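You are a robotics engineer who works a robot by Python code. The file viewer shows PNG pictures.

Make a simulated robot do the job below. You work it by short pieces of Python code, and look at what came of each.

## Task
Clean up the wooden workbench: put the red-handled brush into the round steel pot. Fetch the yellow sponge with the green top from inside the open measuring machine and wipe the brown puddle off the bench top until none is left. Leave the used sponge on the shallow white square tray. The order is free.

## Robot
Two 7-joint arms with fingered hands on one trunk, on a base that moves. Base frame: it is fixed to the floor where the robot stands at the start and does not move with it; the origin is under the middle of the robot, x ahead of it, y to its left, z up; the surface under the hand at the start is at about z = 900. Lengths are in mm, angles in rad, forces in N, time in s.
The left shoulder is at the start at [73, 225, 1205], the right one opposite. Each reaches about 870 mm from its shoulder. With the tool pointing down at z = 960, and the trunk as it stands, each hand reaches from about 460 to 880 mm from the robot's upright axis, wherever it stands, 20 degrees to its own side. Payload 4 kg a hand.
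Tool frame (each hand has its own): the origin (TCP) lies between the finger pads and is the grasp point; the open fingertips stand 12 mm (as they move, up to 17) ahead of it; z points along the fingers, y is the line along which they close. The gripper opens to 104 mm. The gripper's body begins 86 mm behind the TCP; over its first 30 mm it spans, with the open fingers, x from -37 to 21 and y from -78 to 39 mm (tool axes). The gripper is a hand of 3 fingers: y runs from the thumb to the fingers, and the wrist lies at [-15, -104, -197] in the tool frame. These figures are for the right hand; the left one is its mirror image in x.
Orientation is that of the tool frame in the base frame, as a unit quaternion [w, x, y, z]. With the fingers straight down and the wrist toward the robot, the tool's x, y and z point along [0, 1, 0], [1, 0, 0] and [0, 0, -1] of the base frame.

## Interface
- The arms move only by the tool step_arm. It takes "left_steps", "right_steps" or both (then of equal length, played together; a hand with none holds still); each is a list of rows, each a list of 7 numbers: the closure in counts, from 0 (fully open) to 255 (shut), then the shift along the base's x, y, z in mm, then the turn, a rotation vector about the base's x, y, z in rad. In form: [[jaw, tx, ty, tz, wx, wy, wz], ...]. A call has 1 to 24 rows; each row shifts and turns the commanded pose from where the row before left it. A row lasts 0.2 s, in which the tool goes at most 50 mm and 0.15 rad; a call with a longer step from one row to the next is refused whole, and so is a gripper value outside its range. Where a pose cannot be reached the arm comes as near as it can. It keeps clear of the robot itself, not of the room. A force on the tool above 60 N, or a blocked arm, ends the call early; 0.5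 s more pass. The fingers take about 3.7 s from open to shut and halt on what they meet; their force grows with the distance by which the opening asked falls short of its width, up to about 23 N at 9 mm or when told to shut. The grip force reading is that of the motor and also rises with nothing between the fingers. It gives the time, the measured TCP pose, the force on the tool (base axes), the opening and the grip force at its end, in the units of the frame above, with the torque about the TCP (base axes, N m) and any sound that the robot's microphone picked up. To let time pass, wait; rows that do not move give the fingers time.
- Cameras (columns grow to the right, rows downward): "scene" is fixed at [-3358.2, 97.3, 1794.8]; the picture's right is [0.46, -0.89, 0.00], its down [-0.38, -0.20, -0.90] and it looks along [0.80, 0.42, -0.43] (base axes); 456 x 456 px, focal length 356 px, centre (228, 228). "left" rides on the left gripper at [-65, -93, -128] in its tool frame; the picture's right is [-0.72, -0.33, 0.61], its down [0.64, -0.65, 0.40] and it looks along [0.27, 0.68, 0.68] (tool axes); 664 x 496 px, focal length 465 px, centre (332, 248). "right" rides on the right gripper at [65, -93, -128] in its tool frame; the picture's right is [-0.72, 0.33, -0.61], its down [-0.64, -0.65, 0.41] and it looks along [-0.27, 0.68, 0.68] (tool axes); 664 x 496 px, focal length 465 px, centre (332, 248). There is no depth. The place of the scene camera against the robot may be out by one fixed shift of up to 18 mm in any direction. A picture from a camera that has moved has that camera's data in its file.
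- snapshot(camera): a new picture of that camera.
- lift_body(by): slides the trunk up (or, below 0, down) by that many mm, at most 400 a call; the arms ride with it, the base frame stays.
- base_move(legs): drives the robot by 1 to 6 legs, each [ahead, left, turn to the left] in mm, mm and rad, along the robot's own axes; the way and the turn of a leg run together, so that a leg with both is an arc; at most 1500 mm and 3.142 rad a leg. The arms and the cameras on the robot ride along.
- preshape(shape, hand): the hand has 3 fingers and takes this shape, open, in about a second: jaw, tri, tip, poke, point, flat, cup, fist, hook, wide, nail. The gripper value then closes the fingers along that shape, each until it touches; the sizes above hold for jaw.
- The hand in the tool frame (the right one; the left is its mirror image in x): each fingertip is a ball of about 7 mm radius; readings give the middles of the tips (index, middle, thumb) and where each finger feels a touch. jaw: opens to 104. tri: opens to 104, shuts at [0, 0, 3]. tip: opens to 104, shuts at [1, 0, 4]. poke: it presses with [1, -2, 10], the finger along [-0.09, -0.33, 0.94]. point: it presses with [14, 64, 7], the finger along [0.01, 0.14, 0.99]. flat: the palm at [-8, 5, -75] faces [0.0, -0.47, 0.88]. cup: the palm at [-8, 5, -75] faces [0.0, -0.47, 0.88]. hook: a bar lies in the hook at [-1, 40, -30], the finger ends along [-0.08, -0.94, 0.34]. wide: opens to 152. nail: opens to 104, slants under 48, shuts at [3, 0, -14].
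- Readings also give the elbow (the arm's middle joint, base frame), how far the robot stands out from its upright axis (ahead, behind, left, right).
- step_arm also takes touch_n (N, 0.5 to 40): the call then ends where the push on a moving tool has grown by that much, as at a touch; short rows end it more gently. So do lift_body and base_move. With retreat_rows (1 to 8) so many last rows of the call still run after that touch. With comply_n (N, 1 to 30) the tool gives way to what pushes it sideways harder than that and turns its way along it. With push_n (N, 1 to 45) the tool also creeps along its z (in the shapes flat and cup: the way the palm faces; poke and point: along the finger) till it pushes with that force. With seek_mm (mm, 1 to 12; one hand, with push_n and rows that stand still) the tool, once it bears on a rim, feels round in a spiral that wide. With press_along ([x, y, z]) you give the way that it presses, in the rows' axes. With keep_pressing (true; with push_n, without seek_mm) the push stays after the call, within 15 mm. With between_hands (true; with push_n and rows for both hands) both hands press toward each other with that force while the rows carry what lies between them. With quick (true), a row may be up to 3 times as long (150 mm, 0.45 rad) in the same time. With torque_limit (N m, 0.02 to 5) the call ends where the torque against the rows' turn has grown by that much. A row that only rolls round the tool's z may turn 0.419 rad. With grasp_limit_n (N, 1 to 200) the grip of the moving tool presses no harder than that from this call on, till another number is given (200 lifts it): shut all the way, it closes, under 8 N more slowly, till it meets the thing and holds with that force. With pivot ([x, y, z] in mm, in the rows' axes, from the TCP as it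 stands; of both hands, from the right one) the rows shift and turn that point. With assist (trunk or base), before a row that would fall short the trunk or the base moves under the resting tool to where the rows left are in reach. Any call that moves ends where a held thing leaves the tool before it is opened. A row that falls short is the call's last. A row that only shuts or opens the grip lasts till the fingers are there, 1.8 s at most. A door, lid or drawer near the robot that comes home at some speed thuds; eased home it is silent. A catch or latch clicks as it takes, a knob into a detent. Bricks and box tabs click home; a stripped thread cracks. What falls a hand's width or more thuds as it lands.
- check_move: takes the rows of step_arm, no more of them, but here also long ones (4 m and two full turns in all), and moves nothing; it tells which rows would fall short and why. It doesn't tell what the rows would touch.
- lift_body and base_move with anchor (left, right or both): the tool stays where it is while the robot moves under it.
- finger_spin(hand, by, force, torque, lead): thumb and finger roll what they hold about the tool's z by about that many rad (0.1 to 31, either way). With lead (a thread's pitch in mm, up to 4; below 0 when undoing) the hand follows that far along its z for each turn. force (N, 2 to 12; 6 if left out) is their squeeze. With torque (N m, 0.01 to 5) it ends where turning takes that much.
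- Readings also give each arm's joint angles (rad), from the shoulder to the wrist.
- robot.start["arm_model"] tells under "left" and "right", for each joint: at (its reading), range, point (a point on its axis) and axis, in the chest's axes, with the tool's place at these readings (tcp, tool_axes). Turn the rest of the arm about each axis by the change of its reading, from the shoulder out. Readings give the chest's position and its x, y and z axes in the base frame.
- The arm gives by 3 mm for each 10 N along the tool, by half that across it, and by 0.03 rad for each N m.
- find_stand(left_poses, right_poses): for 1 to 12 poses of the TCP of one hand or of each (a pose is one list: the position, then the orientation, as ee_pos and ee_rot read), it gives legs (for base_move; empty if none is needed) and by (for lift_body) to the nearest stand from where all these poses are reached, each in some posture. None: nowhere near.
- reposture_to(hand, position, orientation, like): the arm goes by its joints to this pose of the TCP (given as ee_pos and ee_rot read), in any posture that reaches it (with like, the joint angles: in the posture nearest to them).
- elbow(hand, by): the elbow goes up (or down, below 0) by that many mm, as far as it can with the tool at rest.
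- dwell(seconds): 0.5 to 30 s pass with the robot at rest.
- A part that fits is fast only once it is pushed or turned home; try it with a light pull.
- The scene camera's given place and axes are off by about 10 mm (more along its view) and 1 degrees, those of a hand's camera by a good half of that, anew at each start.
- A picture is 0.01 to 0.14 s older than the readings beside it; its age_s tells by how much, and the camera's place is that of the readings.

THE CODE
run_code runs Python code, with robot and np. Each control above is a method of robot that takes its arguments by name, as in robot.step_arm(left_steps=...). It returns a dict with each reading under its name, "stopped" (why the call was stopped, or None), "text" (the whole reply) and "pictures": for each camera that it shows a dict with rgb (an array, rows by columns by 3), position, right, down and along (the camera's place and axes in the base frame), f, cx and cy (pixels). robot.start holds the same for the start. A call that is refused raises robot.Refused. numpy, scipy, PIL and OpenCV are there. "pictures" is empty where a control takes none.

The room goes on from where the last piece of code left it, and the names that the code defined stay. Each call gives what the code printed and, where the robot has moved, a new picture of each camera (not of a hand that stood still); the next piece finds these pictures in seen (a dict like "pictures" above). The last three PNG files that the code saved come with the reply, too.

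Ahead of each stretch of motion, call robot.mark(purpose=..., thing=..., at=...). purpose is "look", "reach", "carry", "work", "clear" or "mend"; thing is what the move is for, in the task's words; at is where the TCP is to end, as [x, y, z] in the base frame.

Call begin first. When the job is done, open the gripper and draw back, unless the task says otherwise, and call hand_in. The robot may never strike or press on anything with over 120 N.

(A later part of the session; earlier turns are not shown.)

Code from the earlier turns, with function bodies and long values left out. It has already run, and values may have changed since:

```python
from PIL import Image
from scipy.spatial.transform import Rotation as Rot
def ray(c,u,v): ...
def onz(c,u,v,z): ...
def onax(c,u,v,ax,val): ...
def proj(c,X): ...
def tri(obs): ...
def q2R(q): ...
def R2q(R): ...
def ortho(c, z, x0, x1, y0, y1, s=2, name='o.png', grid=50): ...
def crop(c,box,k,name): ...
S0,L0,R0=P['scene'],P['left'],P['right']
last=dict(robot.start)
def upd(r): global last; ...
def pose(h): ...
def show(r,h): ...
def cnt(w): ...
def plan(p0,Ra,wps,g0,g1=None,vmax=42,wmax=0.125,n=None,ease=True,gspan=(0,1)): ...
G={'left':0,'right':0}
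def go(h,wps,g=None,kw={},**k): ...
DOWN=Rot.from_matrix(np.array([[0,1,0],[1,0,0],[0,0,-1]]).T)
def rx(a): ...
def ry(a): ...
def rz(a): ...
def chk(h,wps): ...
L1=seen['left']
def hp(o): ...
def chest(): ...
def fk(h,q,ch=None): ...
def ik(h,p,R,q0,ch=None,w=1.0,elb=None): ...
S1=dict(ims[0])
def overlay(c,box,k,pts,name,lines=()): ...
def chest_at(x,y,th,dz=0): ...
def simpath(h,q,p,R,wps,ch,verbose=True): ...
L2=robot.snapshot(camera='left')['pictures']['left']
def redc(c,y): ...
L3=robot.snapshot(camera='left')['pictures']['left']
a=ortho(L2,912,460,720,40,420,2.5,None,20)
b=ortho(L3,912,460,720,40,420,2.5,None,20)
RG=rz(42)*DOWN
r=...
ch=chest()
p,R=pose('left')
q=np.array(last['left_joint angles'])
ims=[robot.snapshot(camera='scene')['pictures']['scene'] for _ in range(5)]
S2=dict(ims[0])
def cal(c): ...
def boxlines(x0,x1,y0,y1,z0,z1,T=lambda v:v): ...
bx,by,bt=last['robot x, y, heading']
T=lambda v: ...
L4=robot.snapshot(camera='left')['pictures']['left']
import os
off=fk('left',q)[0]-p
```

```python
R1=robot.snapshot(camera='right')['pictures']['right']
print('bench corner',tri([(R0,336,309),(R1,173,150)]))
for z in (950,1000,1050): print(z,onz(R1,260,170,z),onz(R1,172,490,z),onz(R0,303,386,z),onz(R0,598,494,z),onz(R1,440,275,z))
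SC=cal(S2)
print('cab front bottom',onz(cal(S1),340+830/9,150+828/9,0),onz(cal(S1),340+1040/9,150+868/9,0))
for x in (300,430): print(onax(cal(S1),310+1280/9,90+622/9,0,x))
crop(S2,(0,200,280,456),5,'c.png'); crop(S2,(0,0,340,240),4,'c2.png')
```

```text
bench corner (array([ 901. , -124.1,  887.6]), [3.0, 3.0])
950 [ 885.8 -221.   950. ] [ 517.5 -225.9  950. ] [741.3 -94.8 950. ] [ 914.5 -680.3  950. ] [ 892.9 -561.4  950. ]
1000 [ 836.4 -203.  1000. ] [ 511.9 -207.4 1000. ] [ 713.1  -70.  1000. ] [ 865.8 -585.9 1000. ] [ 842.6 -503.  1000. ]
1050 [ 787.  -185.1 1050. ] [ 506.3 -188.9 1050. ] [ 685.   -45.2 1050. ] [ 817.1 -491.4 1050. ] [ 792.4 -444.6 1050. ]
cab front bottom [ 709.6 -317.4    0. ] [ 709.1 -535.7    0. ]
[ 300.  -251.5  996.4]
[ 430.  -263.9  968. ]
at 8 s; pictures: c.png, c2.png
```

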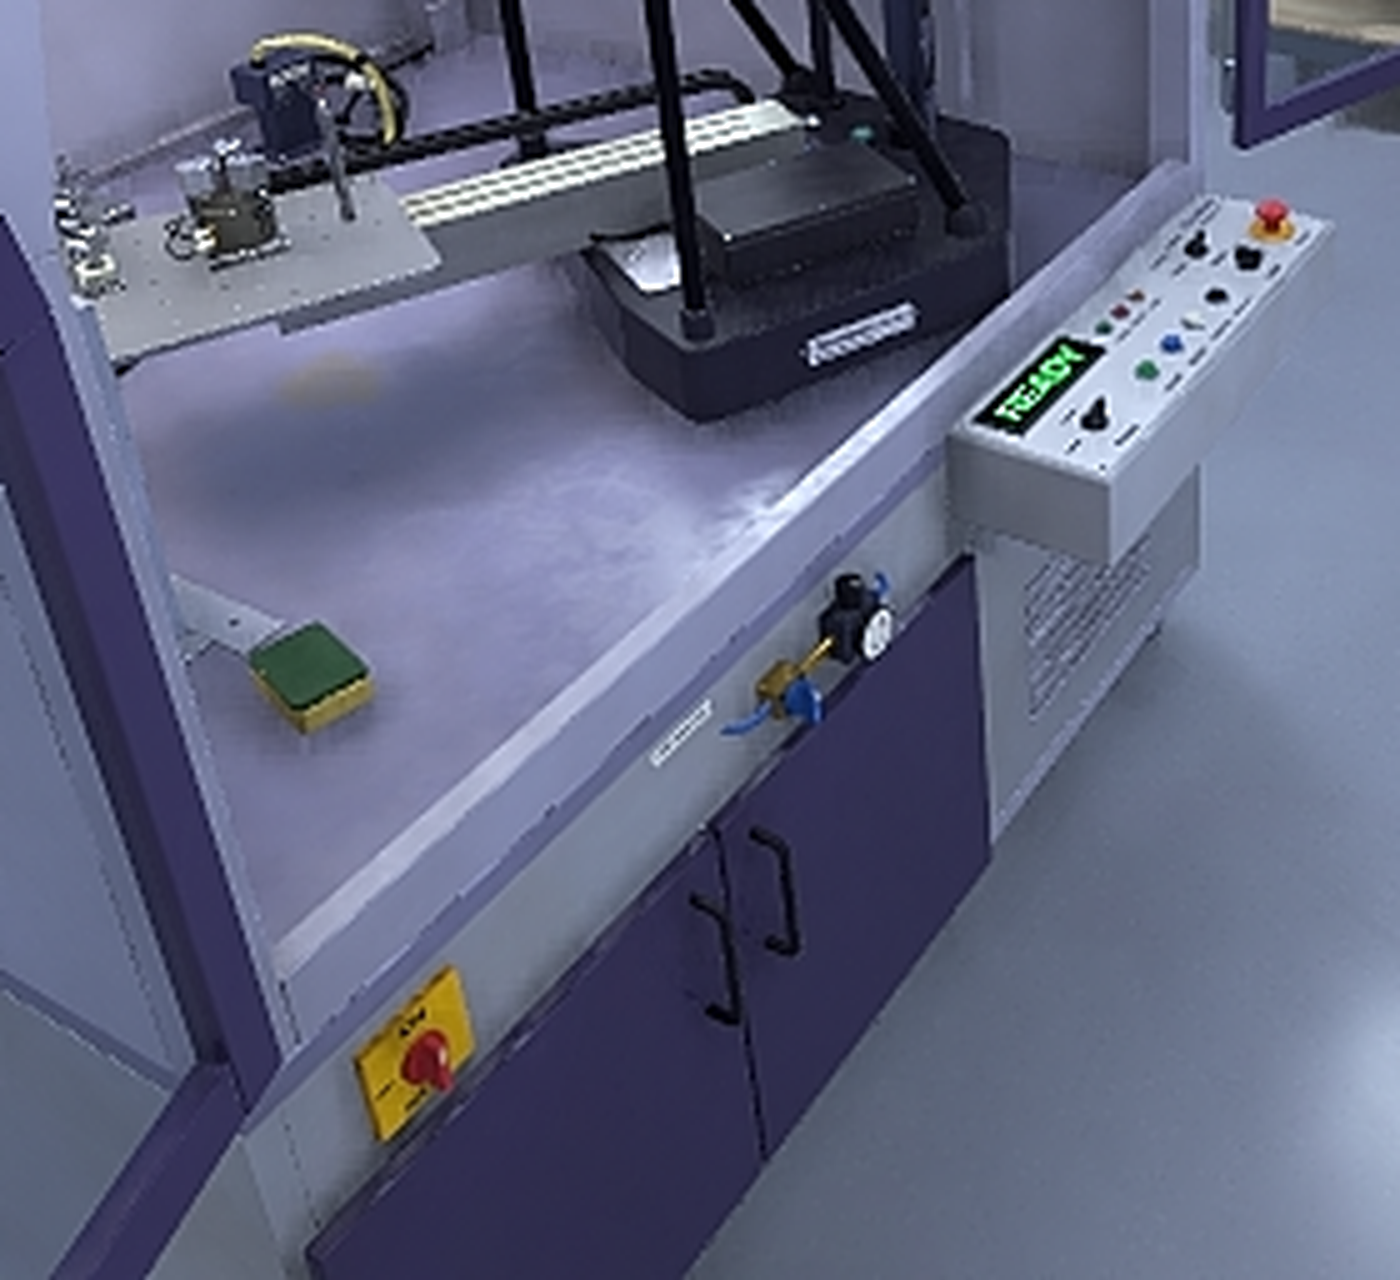

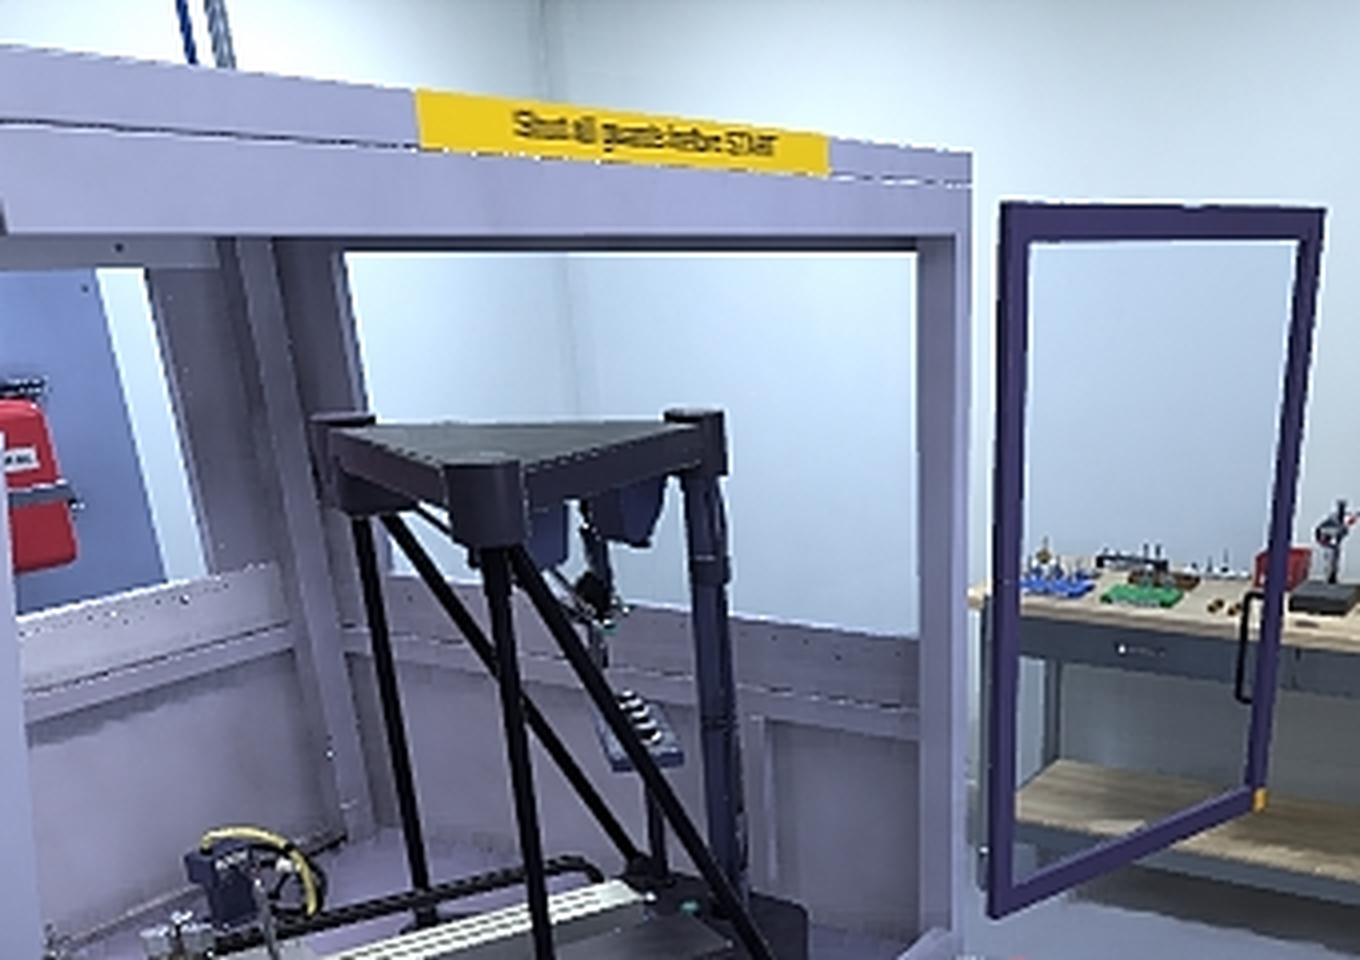

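```python
robot.mark(purpose="mend",thing="red-handled brush (it shifted before the grasp)",at=[646,152,913])
r=go('left',[([581,211,945],rz(5)*DOWN),([597,196,965],rz(16)*DOWN)],vmax=20); show(r,'left')
r=upd(robot.lift_body(by=-190,anchor='left')); show(r,'left')
L5=robot.snapshot(camera='left')['pictures']['left']
ortho(L5,910,460,760,40,320,4,'o1.png',20)
```

```text
t 9.5 stopped None
   ee_pos [595.0, 195.7, 966.3]
   ee_rot [-0.001, 0.6, 0.8, 0.004]
   wrist_force [-0.7, 0.2, 0.2]
   wrist_torque [-0.04, 0.02, 0.01]
   gripper_width 54.1
   finger_force 0.1
   fingertips [[-5.8, 33.6, 4.4], [11.2, 33.1, 3.8], [-0.1, -35.5, 2.9]]
   joint angles [-0.977, 2.431, 0.545, 1.887, 1.117, -0.716, 1.726]
   elbow [288.3, 328.0, 1369.4]
   robot x, y, heading [-42.7, -42.6, -0.277]
   stands out [674.0, 332.0, 530.0, 323.0]
   chest position [-43.0, -41.0, 1203.7]
t 12.9 stopped None
   ee_pos [596.1, 195.1, 967.6]
   ee_rot [-0.001, 0.601, 0.799, 0.005]
   wrist_force [-0.4, 0.0, -0.7]
   wrist_torque [-0.01, 0.03, -0.02]
   gripper_width 54.1
   finger_force 0.0
   fingertips [[-5.8, 33.6, 4.4], [11.2, 33.1, 3.8], [-0.1, -35.5, 2.9]]
   joint angles [-0.541, 2.269, 0.613, 1.817, 1.564, -1.084, 1.19]
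   elbow [227.1, 364.8, 1205.8]
   robot x, y, heading [-42.7, -42.6, -0.277]
   stands out [674.0, 332.0, 549.0, 323.0]
   chest position [-43.5, -42.0, 1014.5]
at 13 s; pictures: scene, right, left, o1.png
```

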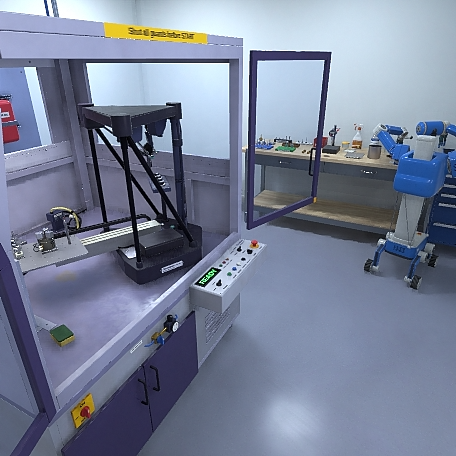

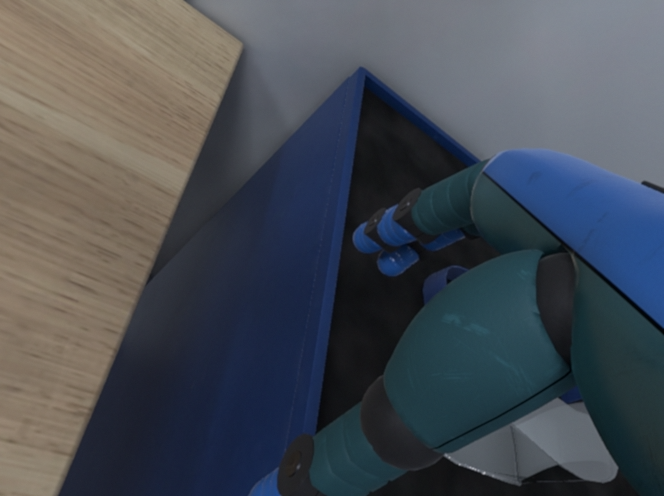

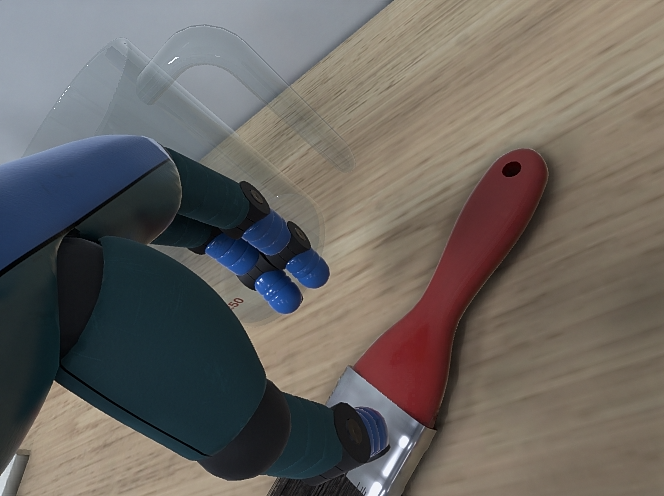

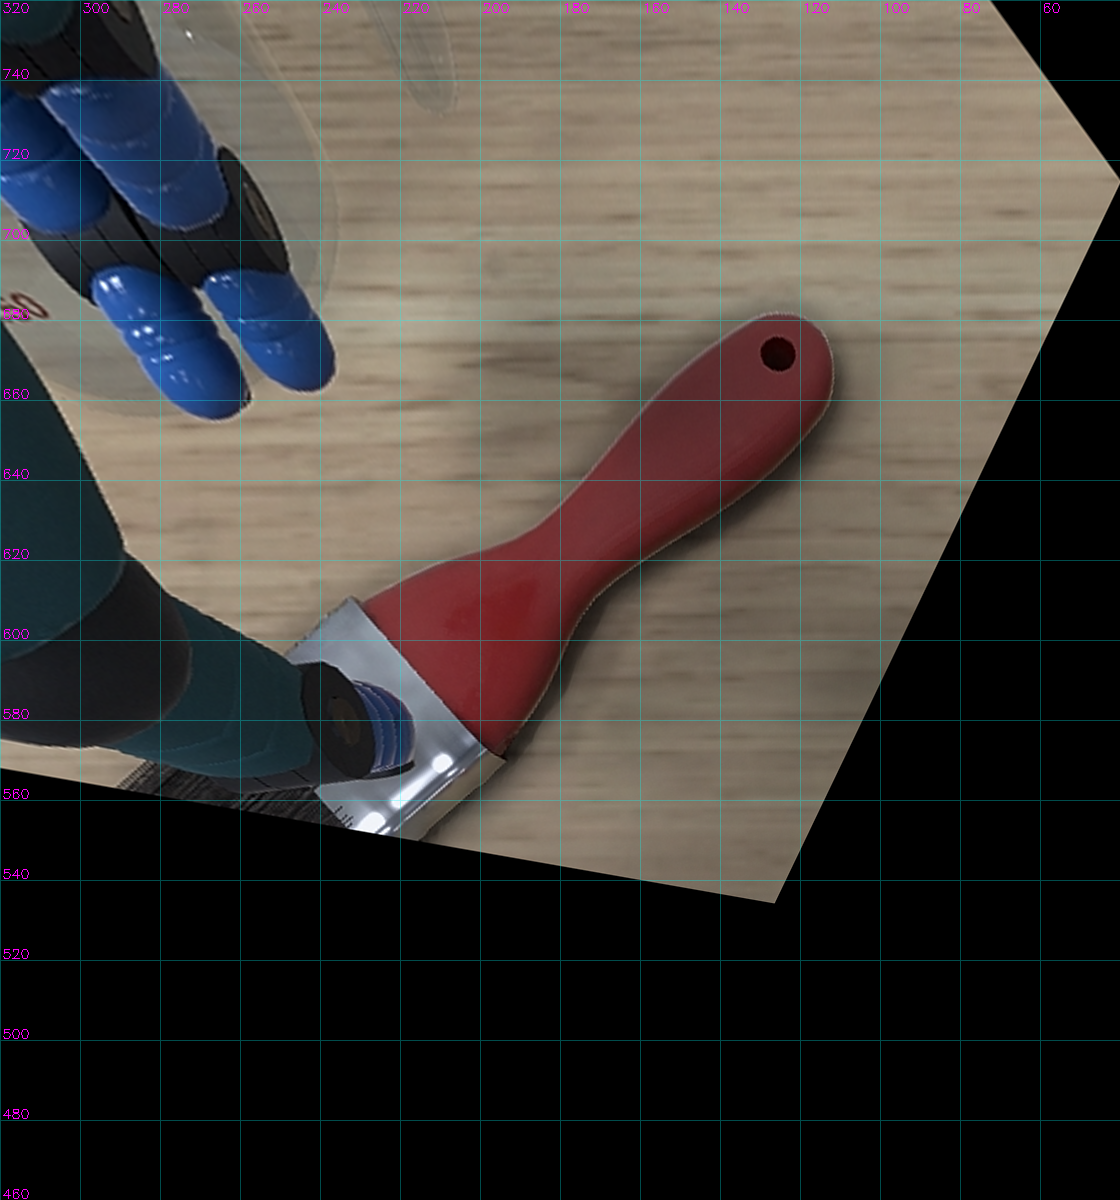

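```python
print(tri([(L4,435,72),(L5,512,169)]),tri([(L4,303,307),(L5,349,366)]),tri([(L4,403,341),(L5,437,429)]))
RG=rz(41)*DOWN
r=chk('left',[([646,152,950],RG),([647,151,909],RG),([610,165,1060],rz(30)*DOWN),([445,305,1195],rx(-60)*DOWN),([443,335,1055],rx(-55)*DOWN)])
ch=chest();p,R=pose('left');q=np.array(last['left_joint angles'])
q,p,R,w=simpath('left',q,p,R,[([646,152,950],RG),([647,151,911],RG)],ch)
q,p,R,w=simpath('left',q,p,R,[([610,165,1060],rz(30)*DOWN),([445,305,1195],rx(-60)*DOWN),([443,335,1055],rx(-55)*DOWN)],ch)
```

```text
(array([663.1, 124.5, 920.6]), [0.2, 0.2]) (array([605.5, 224.2, 919.9]), [0.9, 0.9]) (array([569.3, 191.3, 914.5]), [0.1, 0.1])
every row is in reach
left fingertips at the last pose, as now bent (base frame): [[476.0, 329.0, 1056.0], [476.0, 339.0, 1042.0], [407.0, 333.0, 1052.0]]
   [608.1 184.8 967.3] [-0.6, 2.36, 0.63, 1.75, 1.6, -1.07, 1.25] 0.0 [ 242.6  341.3 1217.3]
   [646.6 151.4 937.1] [-1.01, 2.56, 0.98, 1.5, 1.53, -1.3, 1.61] 0.1 [ 306.   284.9 1193.3]
   [647. 151. 911.] [-1.07, 2.56, 1.0, 1.52, 1.49, -1.27, 1.66] 0.0 [ 312.   286.2 1183.1]
   [643.1 151.6 933.9] [-1.03, 2.53, 1.01, 1.53, 1.5, -1.3, 1.61] 0.0 [ 304.7  292.3 1189.2]
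   [ 612.9  163.7 1054. ] [-0.82, 2.41, 1.1, 1.52, 1.57, -1.46, 1.3] 0.0 [ 266.8  322.8 1210.5]
   [ 554.8  198.9 1123.3] [-0.68, 2.05, 1.23, 1.65, 1.72, -1.44, 1.14] 0.0 [ 205.5  406.  1168.9]
   [ 482.5  256.2 1174.7] [-0.57, 1.72, 1.35, 1.66, 1.95, -1.47, 0.95] 0.0 [ 153.3  456.7 1096. ]
   [ 445.   304.8 1195. ] [-0.47, 1.52, 1.32, 1.56, 2.23, -1.45, 0.77] 0.0 [ 131.9  470.9 1036.8]
   [ 443.   331.5 1082.1] [-0.51, 1.3, 1.22, 1.7, 2.15, -1.42, 0.59] 0.0 [ 95.9 472.8 972.3]
   [ 443.  335. 1055.] [-0.52, 1.25, 1.18, 1.73, 2.12, -1.4, 0.54] 0.0 [ 87.4 471.  958.2]
at 13 s; pictures: scene
```

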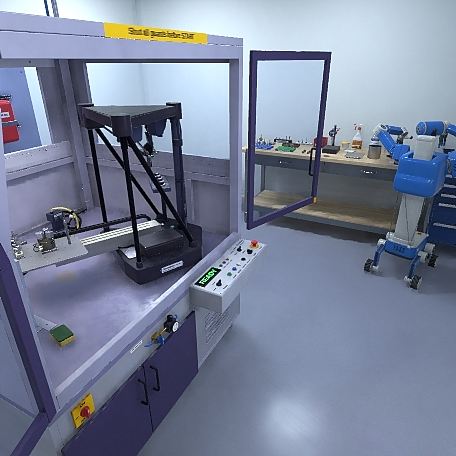

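```python
robot.mark(purpose="reach",thing="red-handled brush",at=[647,150,913])
r=go('left',[([642,155,955],rz(39)*DOWN),([647,150,927],RG)],vmax=25); show(r,'left')
L6=robot.snapshot(camera='left')['pictures']['left']
ortho(L6,908,560,720,60,260,5,'o1.png',10)
```

```text
t 14.3 stopped None
   ee_pos [645.2, 151.2, 925.0]
   ee_rot [0.002, 0.412, 0.911, -0.001]
   wrist_force [-1.0, 0.2, 0.3]
   wrist_torque [-0.02, 0.0, -0.01]
   gripper_width 54.1
   finger_force 0.0
   fingertips [[-5.8, 33.6, 4.4], [11.2, 33.1, 3.8], [-0.1, -35.5, 2.9]]
   joint angles [-0.995, 2.555, 0.956, 1.536, 1.525, -1.29, 1.655]
   elbow [307.2, 286.1, 1192.8]
   robot x, y, heading [-42.6, -42.6, -0.277]
   stands out [674.0, 332.0, 494.0, 323.0]
   chest position [-41.7, -41.5, 1011.9]
at 14 s; pictures: scene, left, o1.png
```

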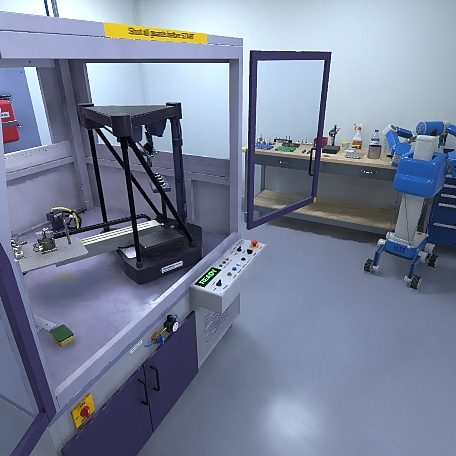

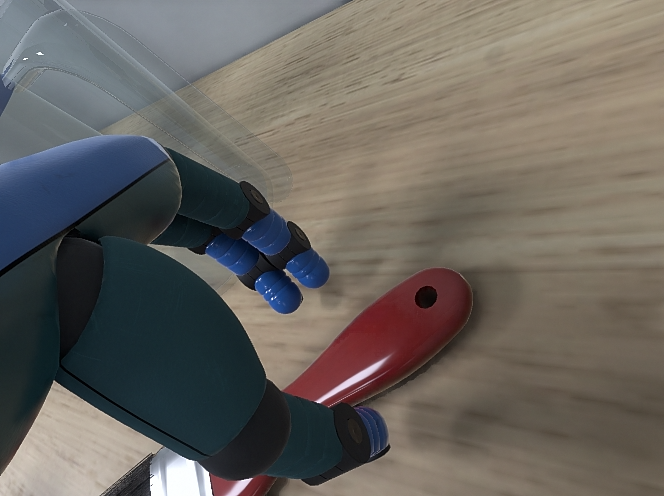

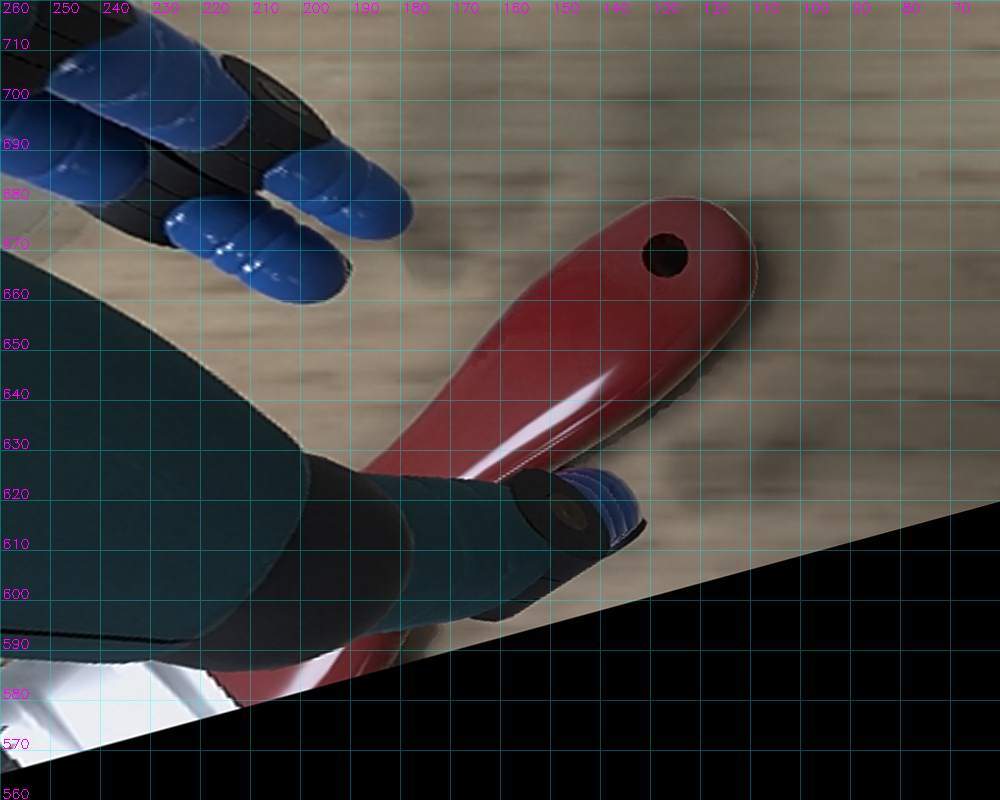

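```python
print(tri([(L4,435,72),(L5,512,169),(L6,426,297)]))
g=cnt(48)
r=upd(robot.step_arm(left_steps=[[g,0,0,-4,0,0,0]]*2+[[g,0,0,-1.5,0,0,0]]*7+[[g,0,0,1.0,0,0,0]],touch_n=2.5,retreat_rows=1)); G['left']=g; show(r,'left')
```

```text
(array([667.2, 124. , 916. ]), [1.3, 0.9, 1.6])
t 17.0 stopped None
   ee_pos [647.5, 151.1, 912.9]
   ee_rot [0.002, 0.413, 0.911, -0.001]
   wrist_force [0.1, 0.6, 0.2]
   wrist_torque [0.01, -0.02, -0.01]
   gripper_width 48.1
   finger_force 0.1
   fingertips [[-6.3, 30.9, 4.2], [11.3, 30.6, 3.3], [0.9, -32.1, 2.9]]
   joint angles [-1.026, 2.555, 0.97, 1.539, 1.504, -1.276, 1.67]
   elbow [306.4, 287.0, 1187.2]
   a touch in row 8; it went on from row 10 
   robot x, y, heading [-42.7, -42.6, -0.277]
   stands out [674.0, 332.0, 496.0, 323.0]
   chest position [-41.6, -41.5, 1011.5]
at 17 s; pictures: scene, left
```

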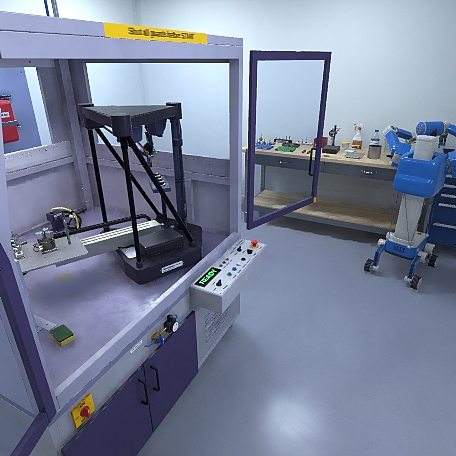

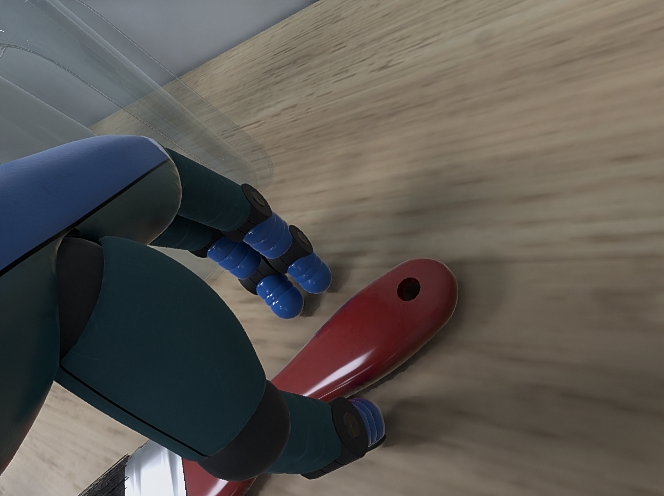

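```python
r=upd(robot.step_arm(left_steps=[[255,0,0,0,0,0,0]]*2)); G['left']=255; show(r,'left')
```

```text
t 19.1 stopped None
   ee_pos [647.6, 151.0, 912.8]
   ee_rot [0.002, 0.413, 0.911, -0.001]
   wrist_force [0.2, -0.5, -0.2]
   wrist_torque [0.03, -0.02, -0.01]
   gripper_width 19.3
   finger_force 22.8
   fingertips [[-6.1, 16.9, 3.5], [11.4, 15.9, 2.9], [0.2, -21.5, 3.9]]
   joint angles [-1.026, 2.555, 0.97, 1.539, 1.504, -1.276, 1.67]
   elbow [306.4, 287.0, 1187.2]
   left_touch [[-4.9, 12.8, 4.5], [10.8, 9.9, 2.9], [0.3, -15.8, 3.1]]
   robot x, y, heading [-42.7, -42.6, -0.277]
   stands out [674.0, 332.0, 496.0, 323.0]
   chest position [-41.5, -41.5, 1011.5]
at 19 s; pictures: scene, left
```

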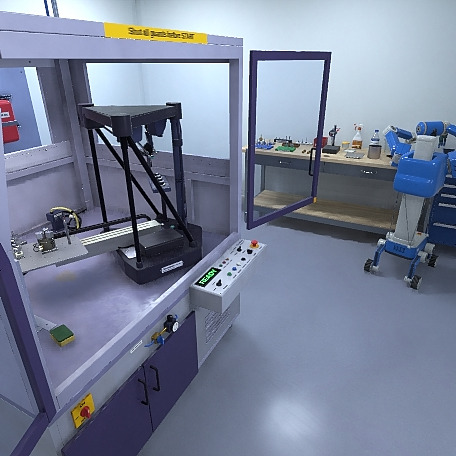

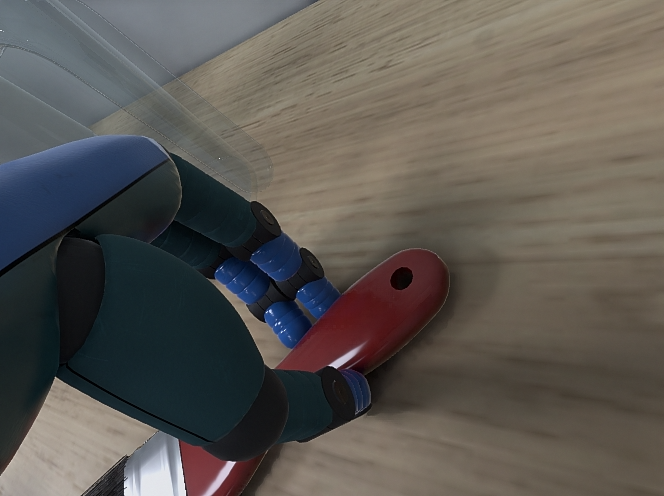

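```python
LG=seen['left']
robot.mark(purpose="carry",thing="red-handled brush",at=[443,338,1052])
r=go('left',[([645,152,945],RG),([590,175,1085],rz(28)*rx(-8)*DOWN)],vmax=30); show(r,'left')
```

```text
t 21.0 stopped None
   ee_pos [588.7, 174.6, 1084.0]
   ee_rot [0.058, 0.515, 0.855, -0.038]
   wrist_force [-0.1, 0.6, -0.9]
   wrist_torque [-0.07, -0.01, 0.01]
   gripper_width 19.4
   finger_force 23.0
   fingertips [[-6.4, 15.9, 3.9], [11.4, 15.9, 2.9], [0.2, -21.5, 3.9]]
   joint angles [-0.7, 2.251, 1.11, 1.635, 1.604, -1.449, 1.288]
   elbow [235.1, 366.6, 1197.7]
   left_touch [[-6.2, 12.3, 4.1], [11.2, 9.5, 3.1], [0.5, -15.4, 2.9]]
   robot x, y, heading [-42.7, -42.6, -0.277]
   stands out [674.0, 332.0, 549.0, 323.0]
   chest position [-41.7, -41.1, 1011.8]
at 21 s; pictures: scene, left
```

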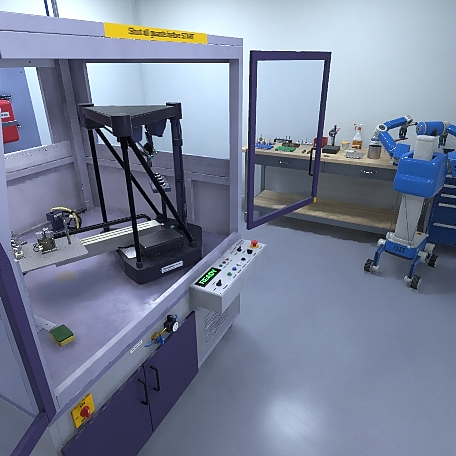

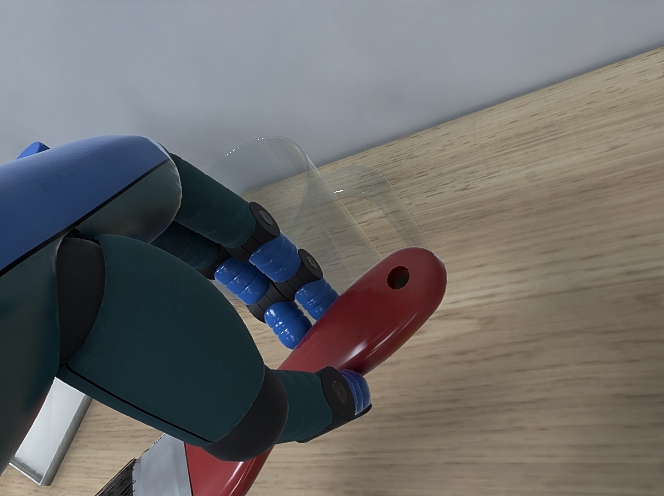

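```python
L7=seen['left']
def camtool(c,h='left'):
    p,R=pose(h); d=dict(c); Ri=R.inv()
    d['position']=Ri.apply(np.array(c['position'])-p)+np.array([-3.3,0.5,0]) 
    for k in('right','down','along'): d[k]=Ri.apply(c[k])
    return d
ct=camtool(L7)
print('flat',onax(ct,127,456,2,-3),onax(ct,401,278,2,-3))
print('flat x',onax(ct,127,456,0,117),onax(ct,401,278,0,-35))
print('now x',onax(ct,136,459,0,117),onax(ct,398,277,0,-35))
rim=np.array([(1014,745),(1030,665),(1090,612),(1170,595),(1250,612),(1320,668),(1035,828),(1100,888),(1190,912),(1270,897),(1325,860)])/2
bot=np.array([(1108,765),(1125,715),(1165,687),(1220,677),(1275,688),(1322,718),(1112,830),(1140,880)])/2
def circ(pts):
    A=np.c_[2*pts[:,:2],np.ones(len(pts))]; s=np.linalg.lstsq(A,(pts[:,:2]**2).sum(1),rcond=None)[0]; return s[:2],np.sqrt(s[2]+s[0]**2+s[1]**2)
for z in (1010,1020,1030,1040): print(z,circ(np.array([onz(L0,u,v,z) for u,v in rim])))
print('bottom',circ(np.array([onz(L0,u,v,903) for u,v in bot])))
print(onax(cal(S1),310+588/9,90+503/9,0,441),onax(cal(S1),310+572/9,90+606/9,0,441))
def ring(x,y,z,r_,n=24):
    P_=[(x+r_*np.cos(a),y+r_*np.sin(a),z) for a in np.linspace(0,2*np.pi,n+1)]; return list(zip(P_[:-1],P_[1:]))
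p,R=pose('left')
overlay(cal(seen['scene']),(350,110,420,170),16,[p+R.apply([175,0,10]),p],'c.png',ring(441,403,1025,58)+ring(441,403,900,60))
```

```text
flat [119.5  22.5  -3. ] [-34.5   1.5  -3. ]
flat x [117.   21.   -4.7] [-35.   -0.   -5.1]
now x [117.   20.   -0.2] [-35.   -0.9  -7.8]
1010 (array([444.8, 405.7]), np.float64(61.81327074549941))
1020 (array([441.8, 405.3]), np.float64(60.314767212273594))
1030 (array([438.8, 404.8]), np.float64(58.81626367904723))
1040 (array([435.8, 404.4]), np.float64(57.31776014582509))
bottom (array([443.2, 404.1]), np.float64(56.089865103915386))
[ 441.   403.7 1017.9] [441.  401.1 904.2]
at 21 s; pictures: c.png
```

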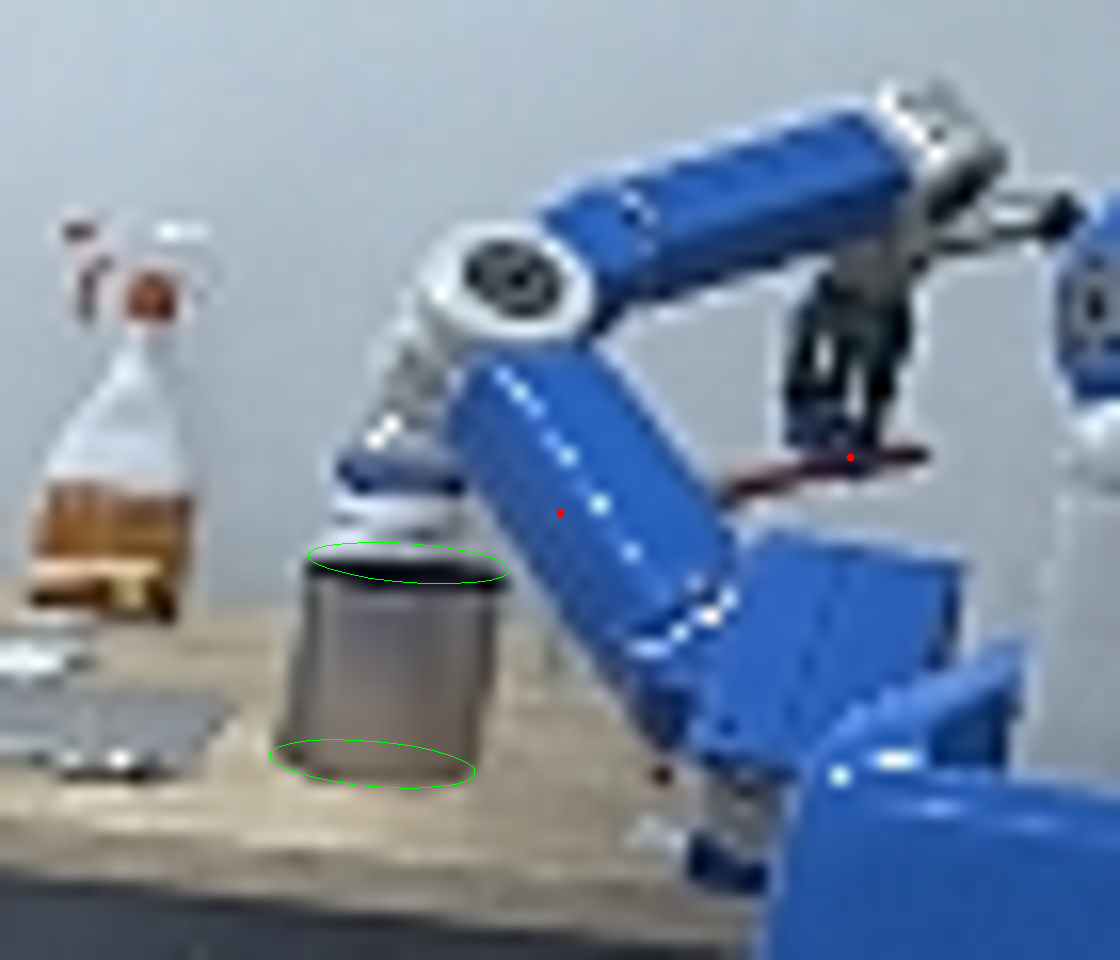

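```python
TIP=np.array([175,-5,12.])
def tipw(t,R): return (np.array(t,float)-R.apply(TIP),R)
wps=[tipw([470,365,1062],rz(13)*rx(-36)*DOWN),tipw([441,402,1045],rx(-62)*DOWN)]
chk('left',wps+[tipw([441,426,970],rx(-59)*DOWN),tipw([441,439,903],rx(-54)*DOWN)])
r=go('left',wps,vmax=28,wmax=0.1); show(r,'left')
Sx=robot.snapshot(camera='scene')['pictures']['scene']
p,R=pose('left')
overlay(cal(Sx),(350,105,420,170),16,[p+R.apply(TIP),p],'c.png',ring(441,404,1019,58)+ring(441,404,900,60))
```

```text
every row is in reach
left fingertips at the last pose, as now bent (base frame): [[462.0, 340.0, 1055.0], [461.0, 350.0, 1042.0], [425.0, 343.0, 1051.0]]
t 23.7 stopped None
   ee_pos [445.4, 331.5, 1205.7]
   ee_rot [0.365, 0.605, 0.607, -0.363]
   wrist_force [-0.1, 0.8, -0.9]
   wrist_torque [-0.03, -0.04, -0.03]
   gripper_width 19.4
   finger_force 22.4
   fingertips [[-6.4, 15.9, 3.9], [11.4, 15.9, 2.9], [0.2, -21.5, 3.9]]
   joint angles [-0.407, 1.536, 1.314, 1.461, 2.231, -1.518, 0.756]
   elbow [140.6, 468.7, 1034.1]
   left_touch [[-6.1, 11.7, 4.4], [11.0, 10.4, 2.1], [0.1, -15.8, 2.7]]
   robot x, y, heading [-42.7, -42.6, -0.277]
   stands out [674.0, 332.0, 697.0, 322.0]
   chest position [-44.6, -40.1, 1012.6]
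at 24 s; pictures: scene, left, c.png
```

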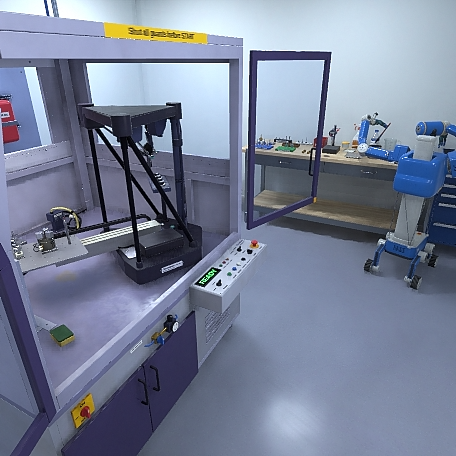

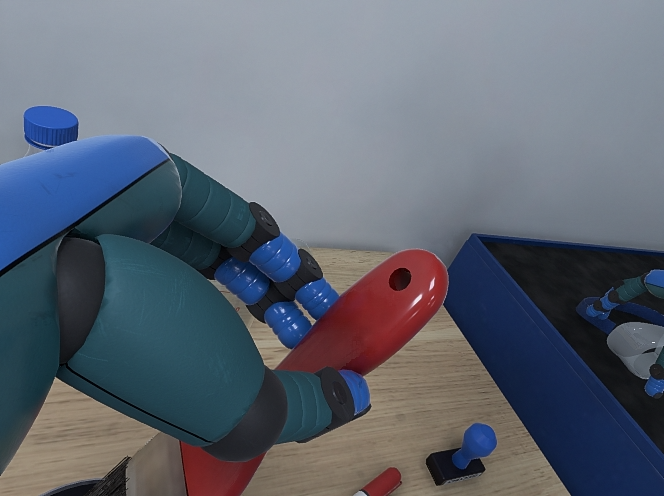

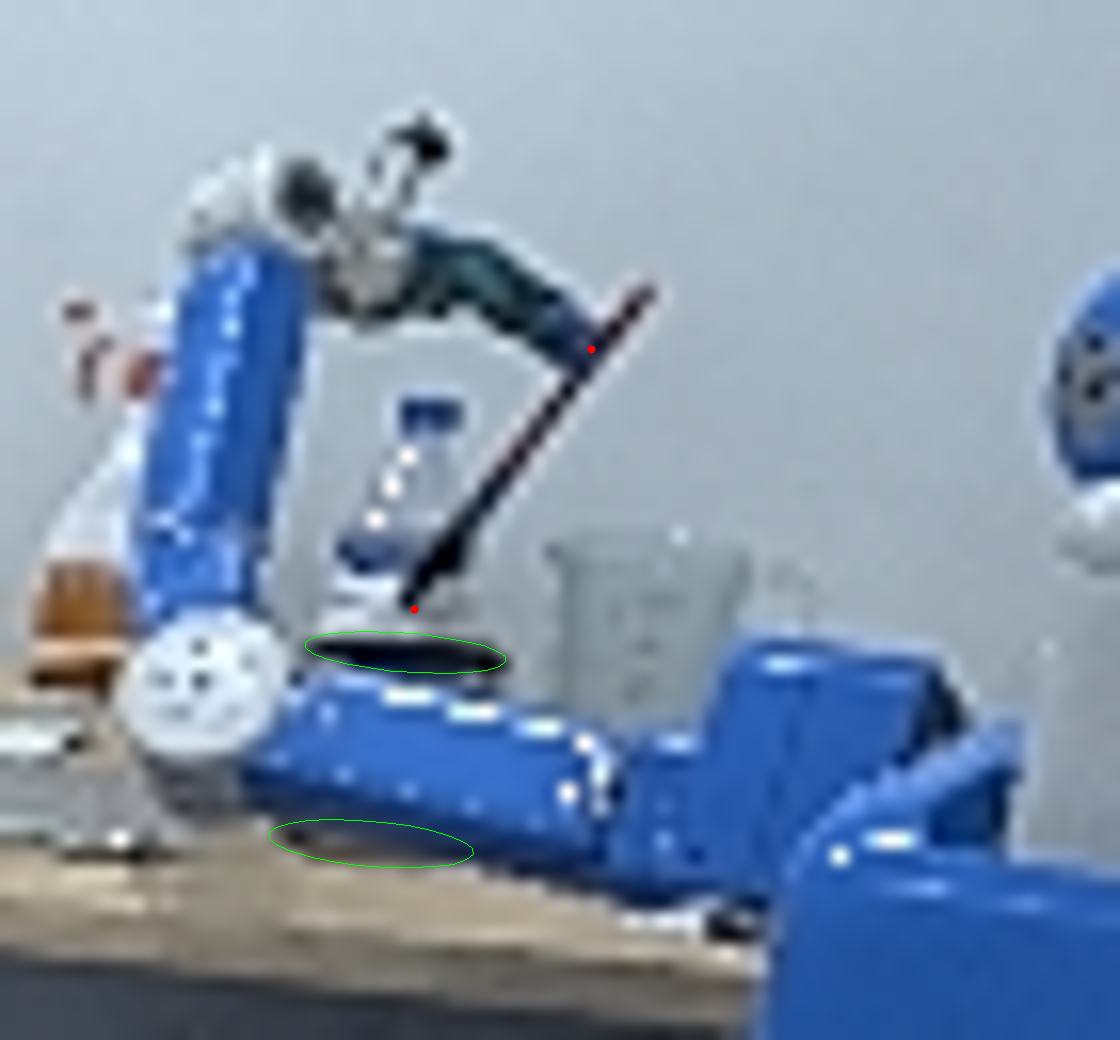

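```python
L8=seen['left']
for u,v in ((48,493),(70,484),(98,480)):
    X=onz(L8,u,v,1019); print(X,np.linalg.norm(X[:2]-[441,404]))
TIP=np.array([175,-3,6.])
r=go('left',[tipw([441,427,975],rx(-60)*DOWN),tipw([441,436,925],rx(-57)*DOWN)],vmax=22,wmax=0.1); show(r,'left')
```

```text
[ 493.9  422.5 1019. ] 56.00863536827552
[ 497.   411.9 1019. ] 56.55523714055806
[ 496.8  397.5 1019. ] 56.13222759040208
t 26.1 stopped None
   ee_pos [444.7, 345.5, 1076.0]
   ee_rot [0.338, 0.624, 0.619, -0.337]
   wrist_force [0.3, 0.6, -0.3]
   wrist_torque [0.0, 0.0, 0.02]
   gripper_width 19.1
   finger_force 22.8
   fingertips [[-5.1, 17.4, 4.0], [12.7, 14.3, 3.9], [1.5, -19.1, 3.4]]
   joint angles [-0.468, 1.281, 1.206, 1.667, 2.14, -1.457, 0.572]
   elbow [101.9, 474.1, 960.4]
   left_touch [[-4.5, 11.9, 4.0], [11.4, 10.8, 3.2], [-0.9, -16.3, 2.5]]
   robot x, y, heading [-42.7, -42.6, -0.277]
   stands out [674.0, 332.0, 706.0, 322.0]
   chest position [-43.5, -40.4, 1010.0]
at 26 s; pictures: scene, left
```

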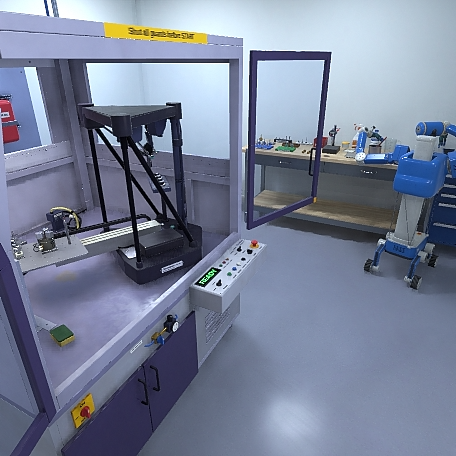

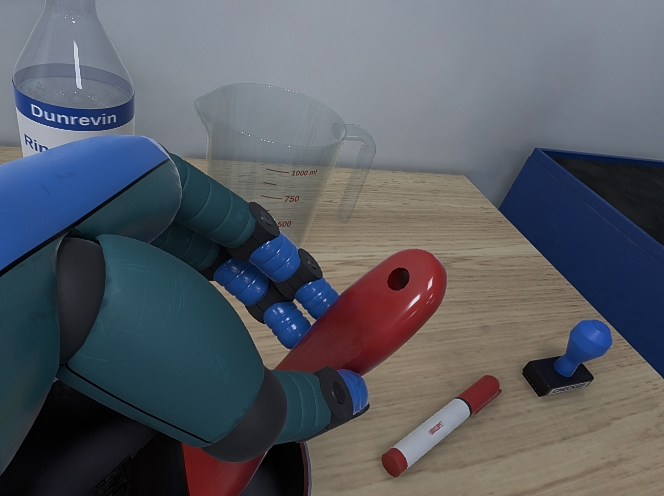

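```python
L9=seen['left']
X=onz(L9,307,470,1019); print(X,np.linalg.norm(X[:2]-[441,404]))
r=go('left',[tipw([441,438,904],rx(-55.5)*DOWN)],vmax=3,ease=False,kw=dict(touch_n=1.8)); show(r,'left')
p,R=pose('left'); print(p+R.apply(TIP))
```

```text
[ 424.6  348.4 1019. ] 57.918372704216885
t 28.3 stopped None
   ee_pos [444.3, 342.1, 1051.5]
   ee_rot [0.329, 0.624, 0.627, -0.33]
   wrist_force [-0.3, -0.1, -0.2]
   wrist_torque [-0.01, 0.0, 0.03]
   gripper_width 19.1
   finger_force 23.3
   fingertips [[-5.1, 17.4, 4.0], [12.7, 14.3, 3.9], [1.5, -19.1, 3.4]]
   joint angles [-0.492, 1.234, 1.183, 1.721, 2.11, -1.431, 0.553]
   elbow [89.8, 473.0, 950.8]
   left_touch [[-4.9, 13.0, 4.6], [11.1, 10.8, 3.9], [0.3, -16.2, 3.3]]
   robot x, y, heading [-42.7, -42.6, -0.277]
   stands out [674.0, 332.0, 700.0, 322.0]
   chest position [-43.9, -40.6, 1012.8]
[440.5 436.1 903.8]
at 28 s; pictures: scene, left
```

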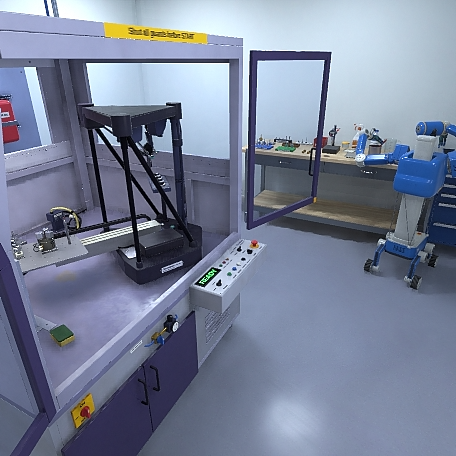

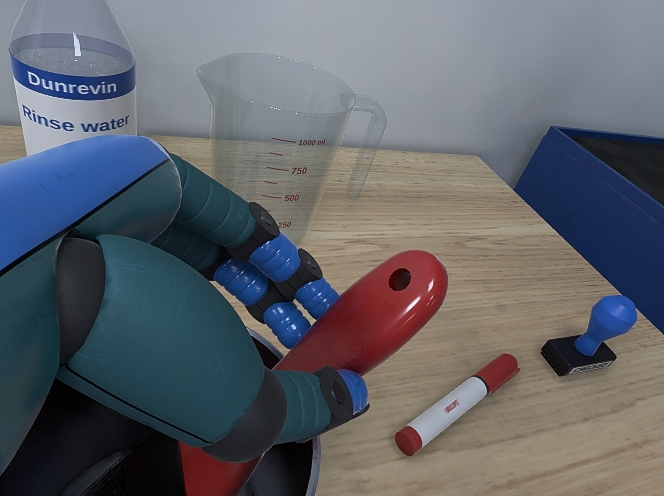

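```python
robot.mark(purpose="clear",thing="red-handled brush",at=[430,400,1125])
g=cnt(52)
r=upd(robot.step_arm(left_steps=[[g,0,0,0,0,0,0]])); G['left']=g; show(r,'left')
r=go('left',[([444,368,1075],rx(-55)*DOWN),([425,405,1130],rx(-42)*DOWN)],cnt(75),vmax=25); show(r,'left')
Sx=robot.snapshot(camera='scene')['pictures']['scene']
overlay(cal(Sx),(350,105,420,170),16,[],'c.png',ring(441,404,1019,58))
```

```text
t 29.6 stopped None
   ee_pos [443.9, 342.2, 1051.4]
   ee_rot [0.329, 0.624, 0.627, -0.33]
   wrist_force [0.2, -0.2, -0.6]
   wrist_torque [0.03, -0.02, 0.01]
   gripper_width 52.6
   finger_force 0.0
   fingertips [[-5.1, 32.8, 4.0], [12.0, 32.8, 4.4], [0.4, -35.0, 3.1]]
   joint angles [-0.492, 1.234, 1.185, 1.721, 2.11, -1.431, 0.553]
   elbow [92.2, 472.6, 952.0]
   robot x, y, heading [-42.7, -42.6, -0.277]
   stands out [674.0, 332.0, 700.0, 322.0]
   chest position [-43.9, -40.7, 1012.8]
t 31.0 stopped None
   ee_pos [425.1, 404.3, 1131.5]
   ee_rot [0.253, 0.659, 0.662, -0.251]
   wrist_force [0.6, -0.6, -0.4]
   wrist_torque [0.0, 0.02, -0.01]
   gripper_width 75.1
   finger_force 0.0
   fingertips [[-6.3, 44.7, 3.7], [10.6, 44.0, 4.5], [0.2, -44.6, 2.8]]
   joint angles [-0.503, 1.48, 1.403, 1.422, 2.012, -1.733, 0.447]
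   elbow [121.4, 476.1, 1027.1]
   robot x, y, heading [-42.7, -42.6, -0.277]
   stands out [674.0, 332.0, 722.0, 322.0]
   chest position [-43.8, -40.5, 1012.8]
at 31 s; pictures: scene, left, c.png
```

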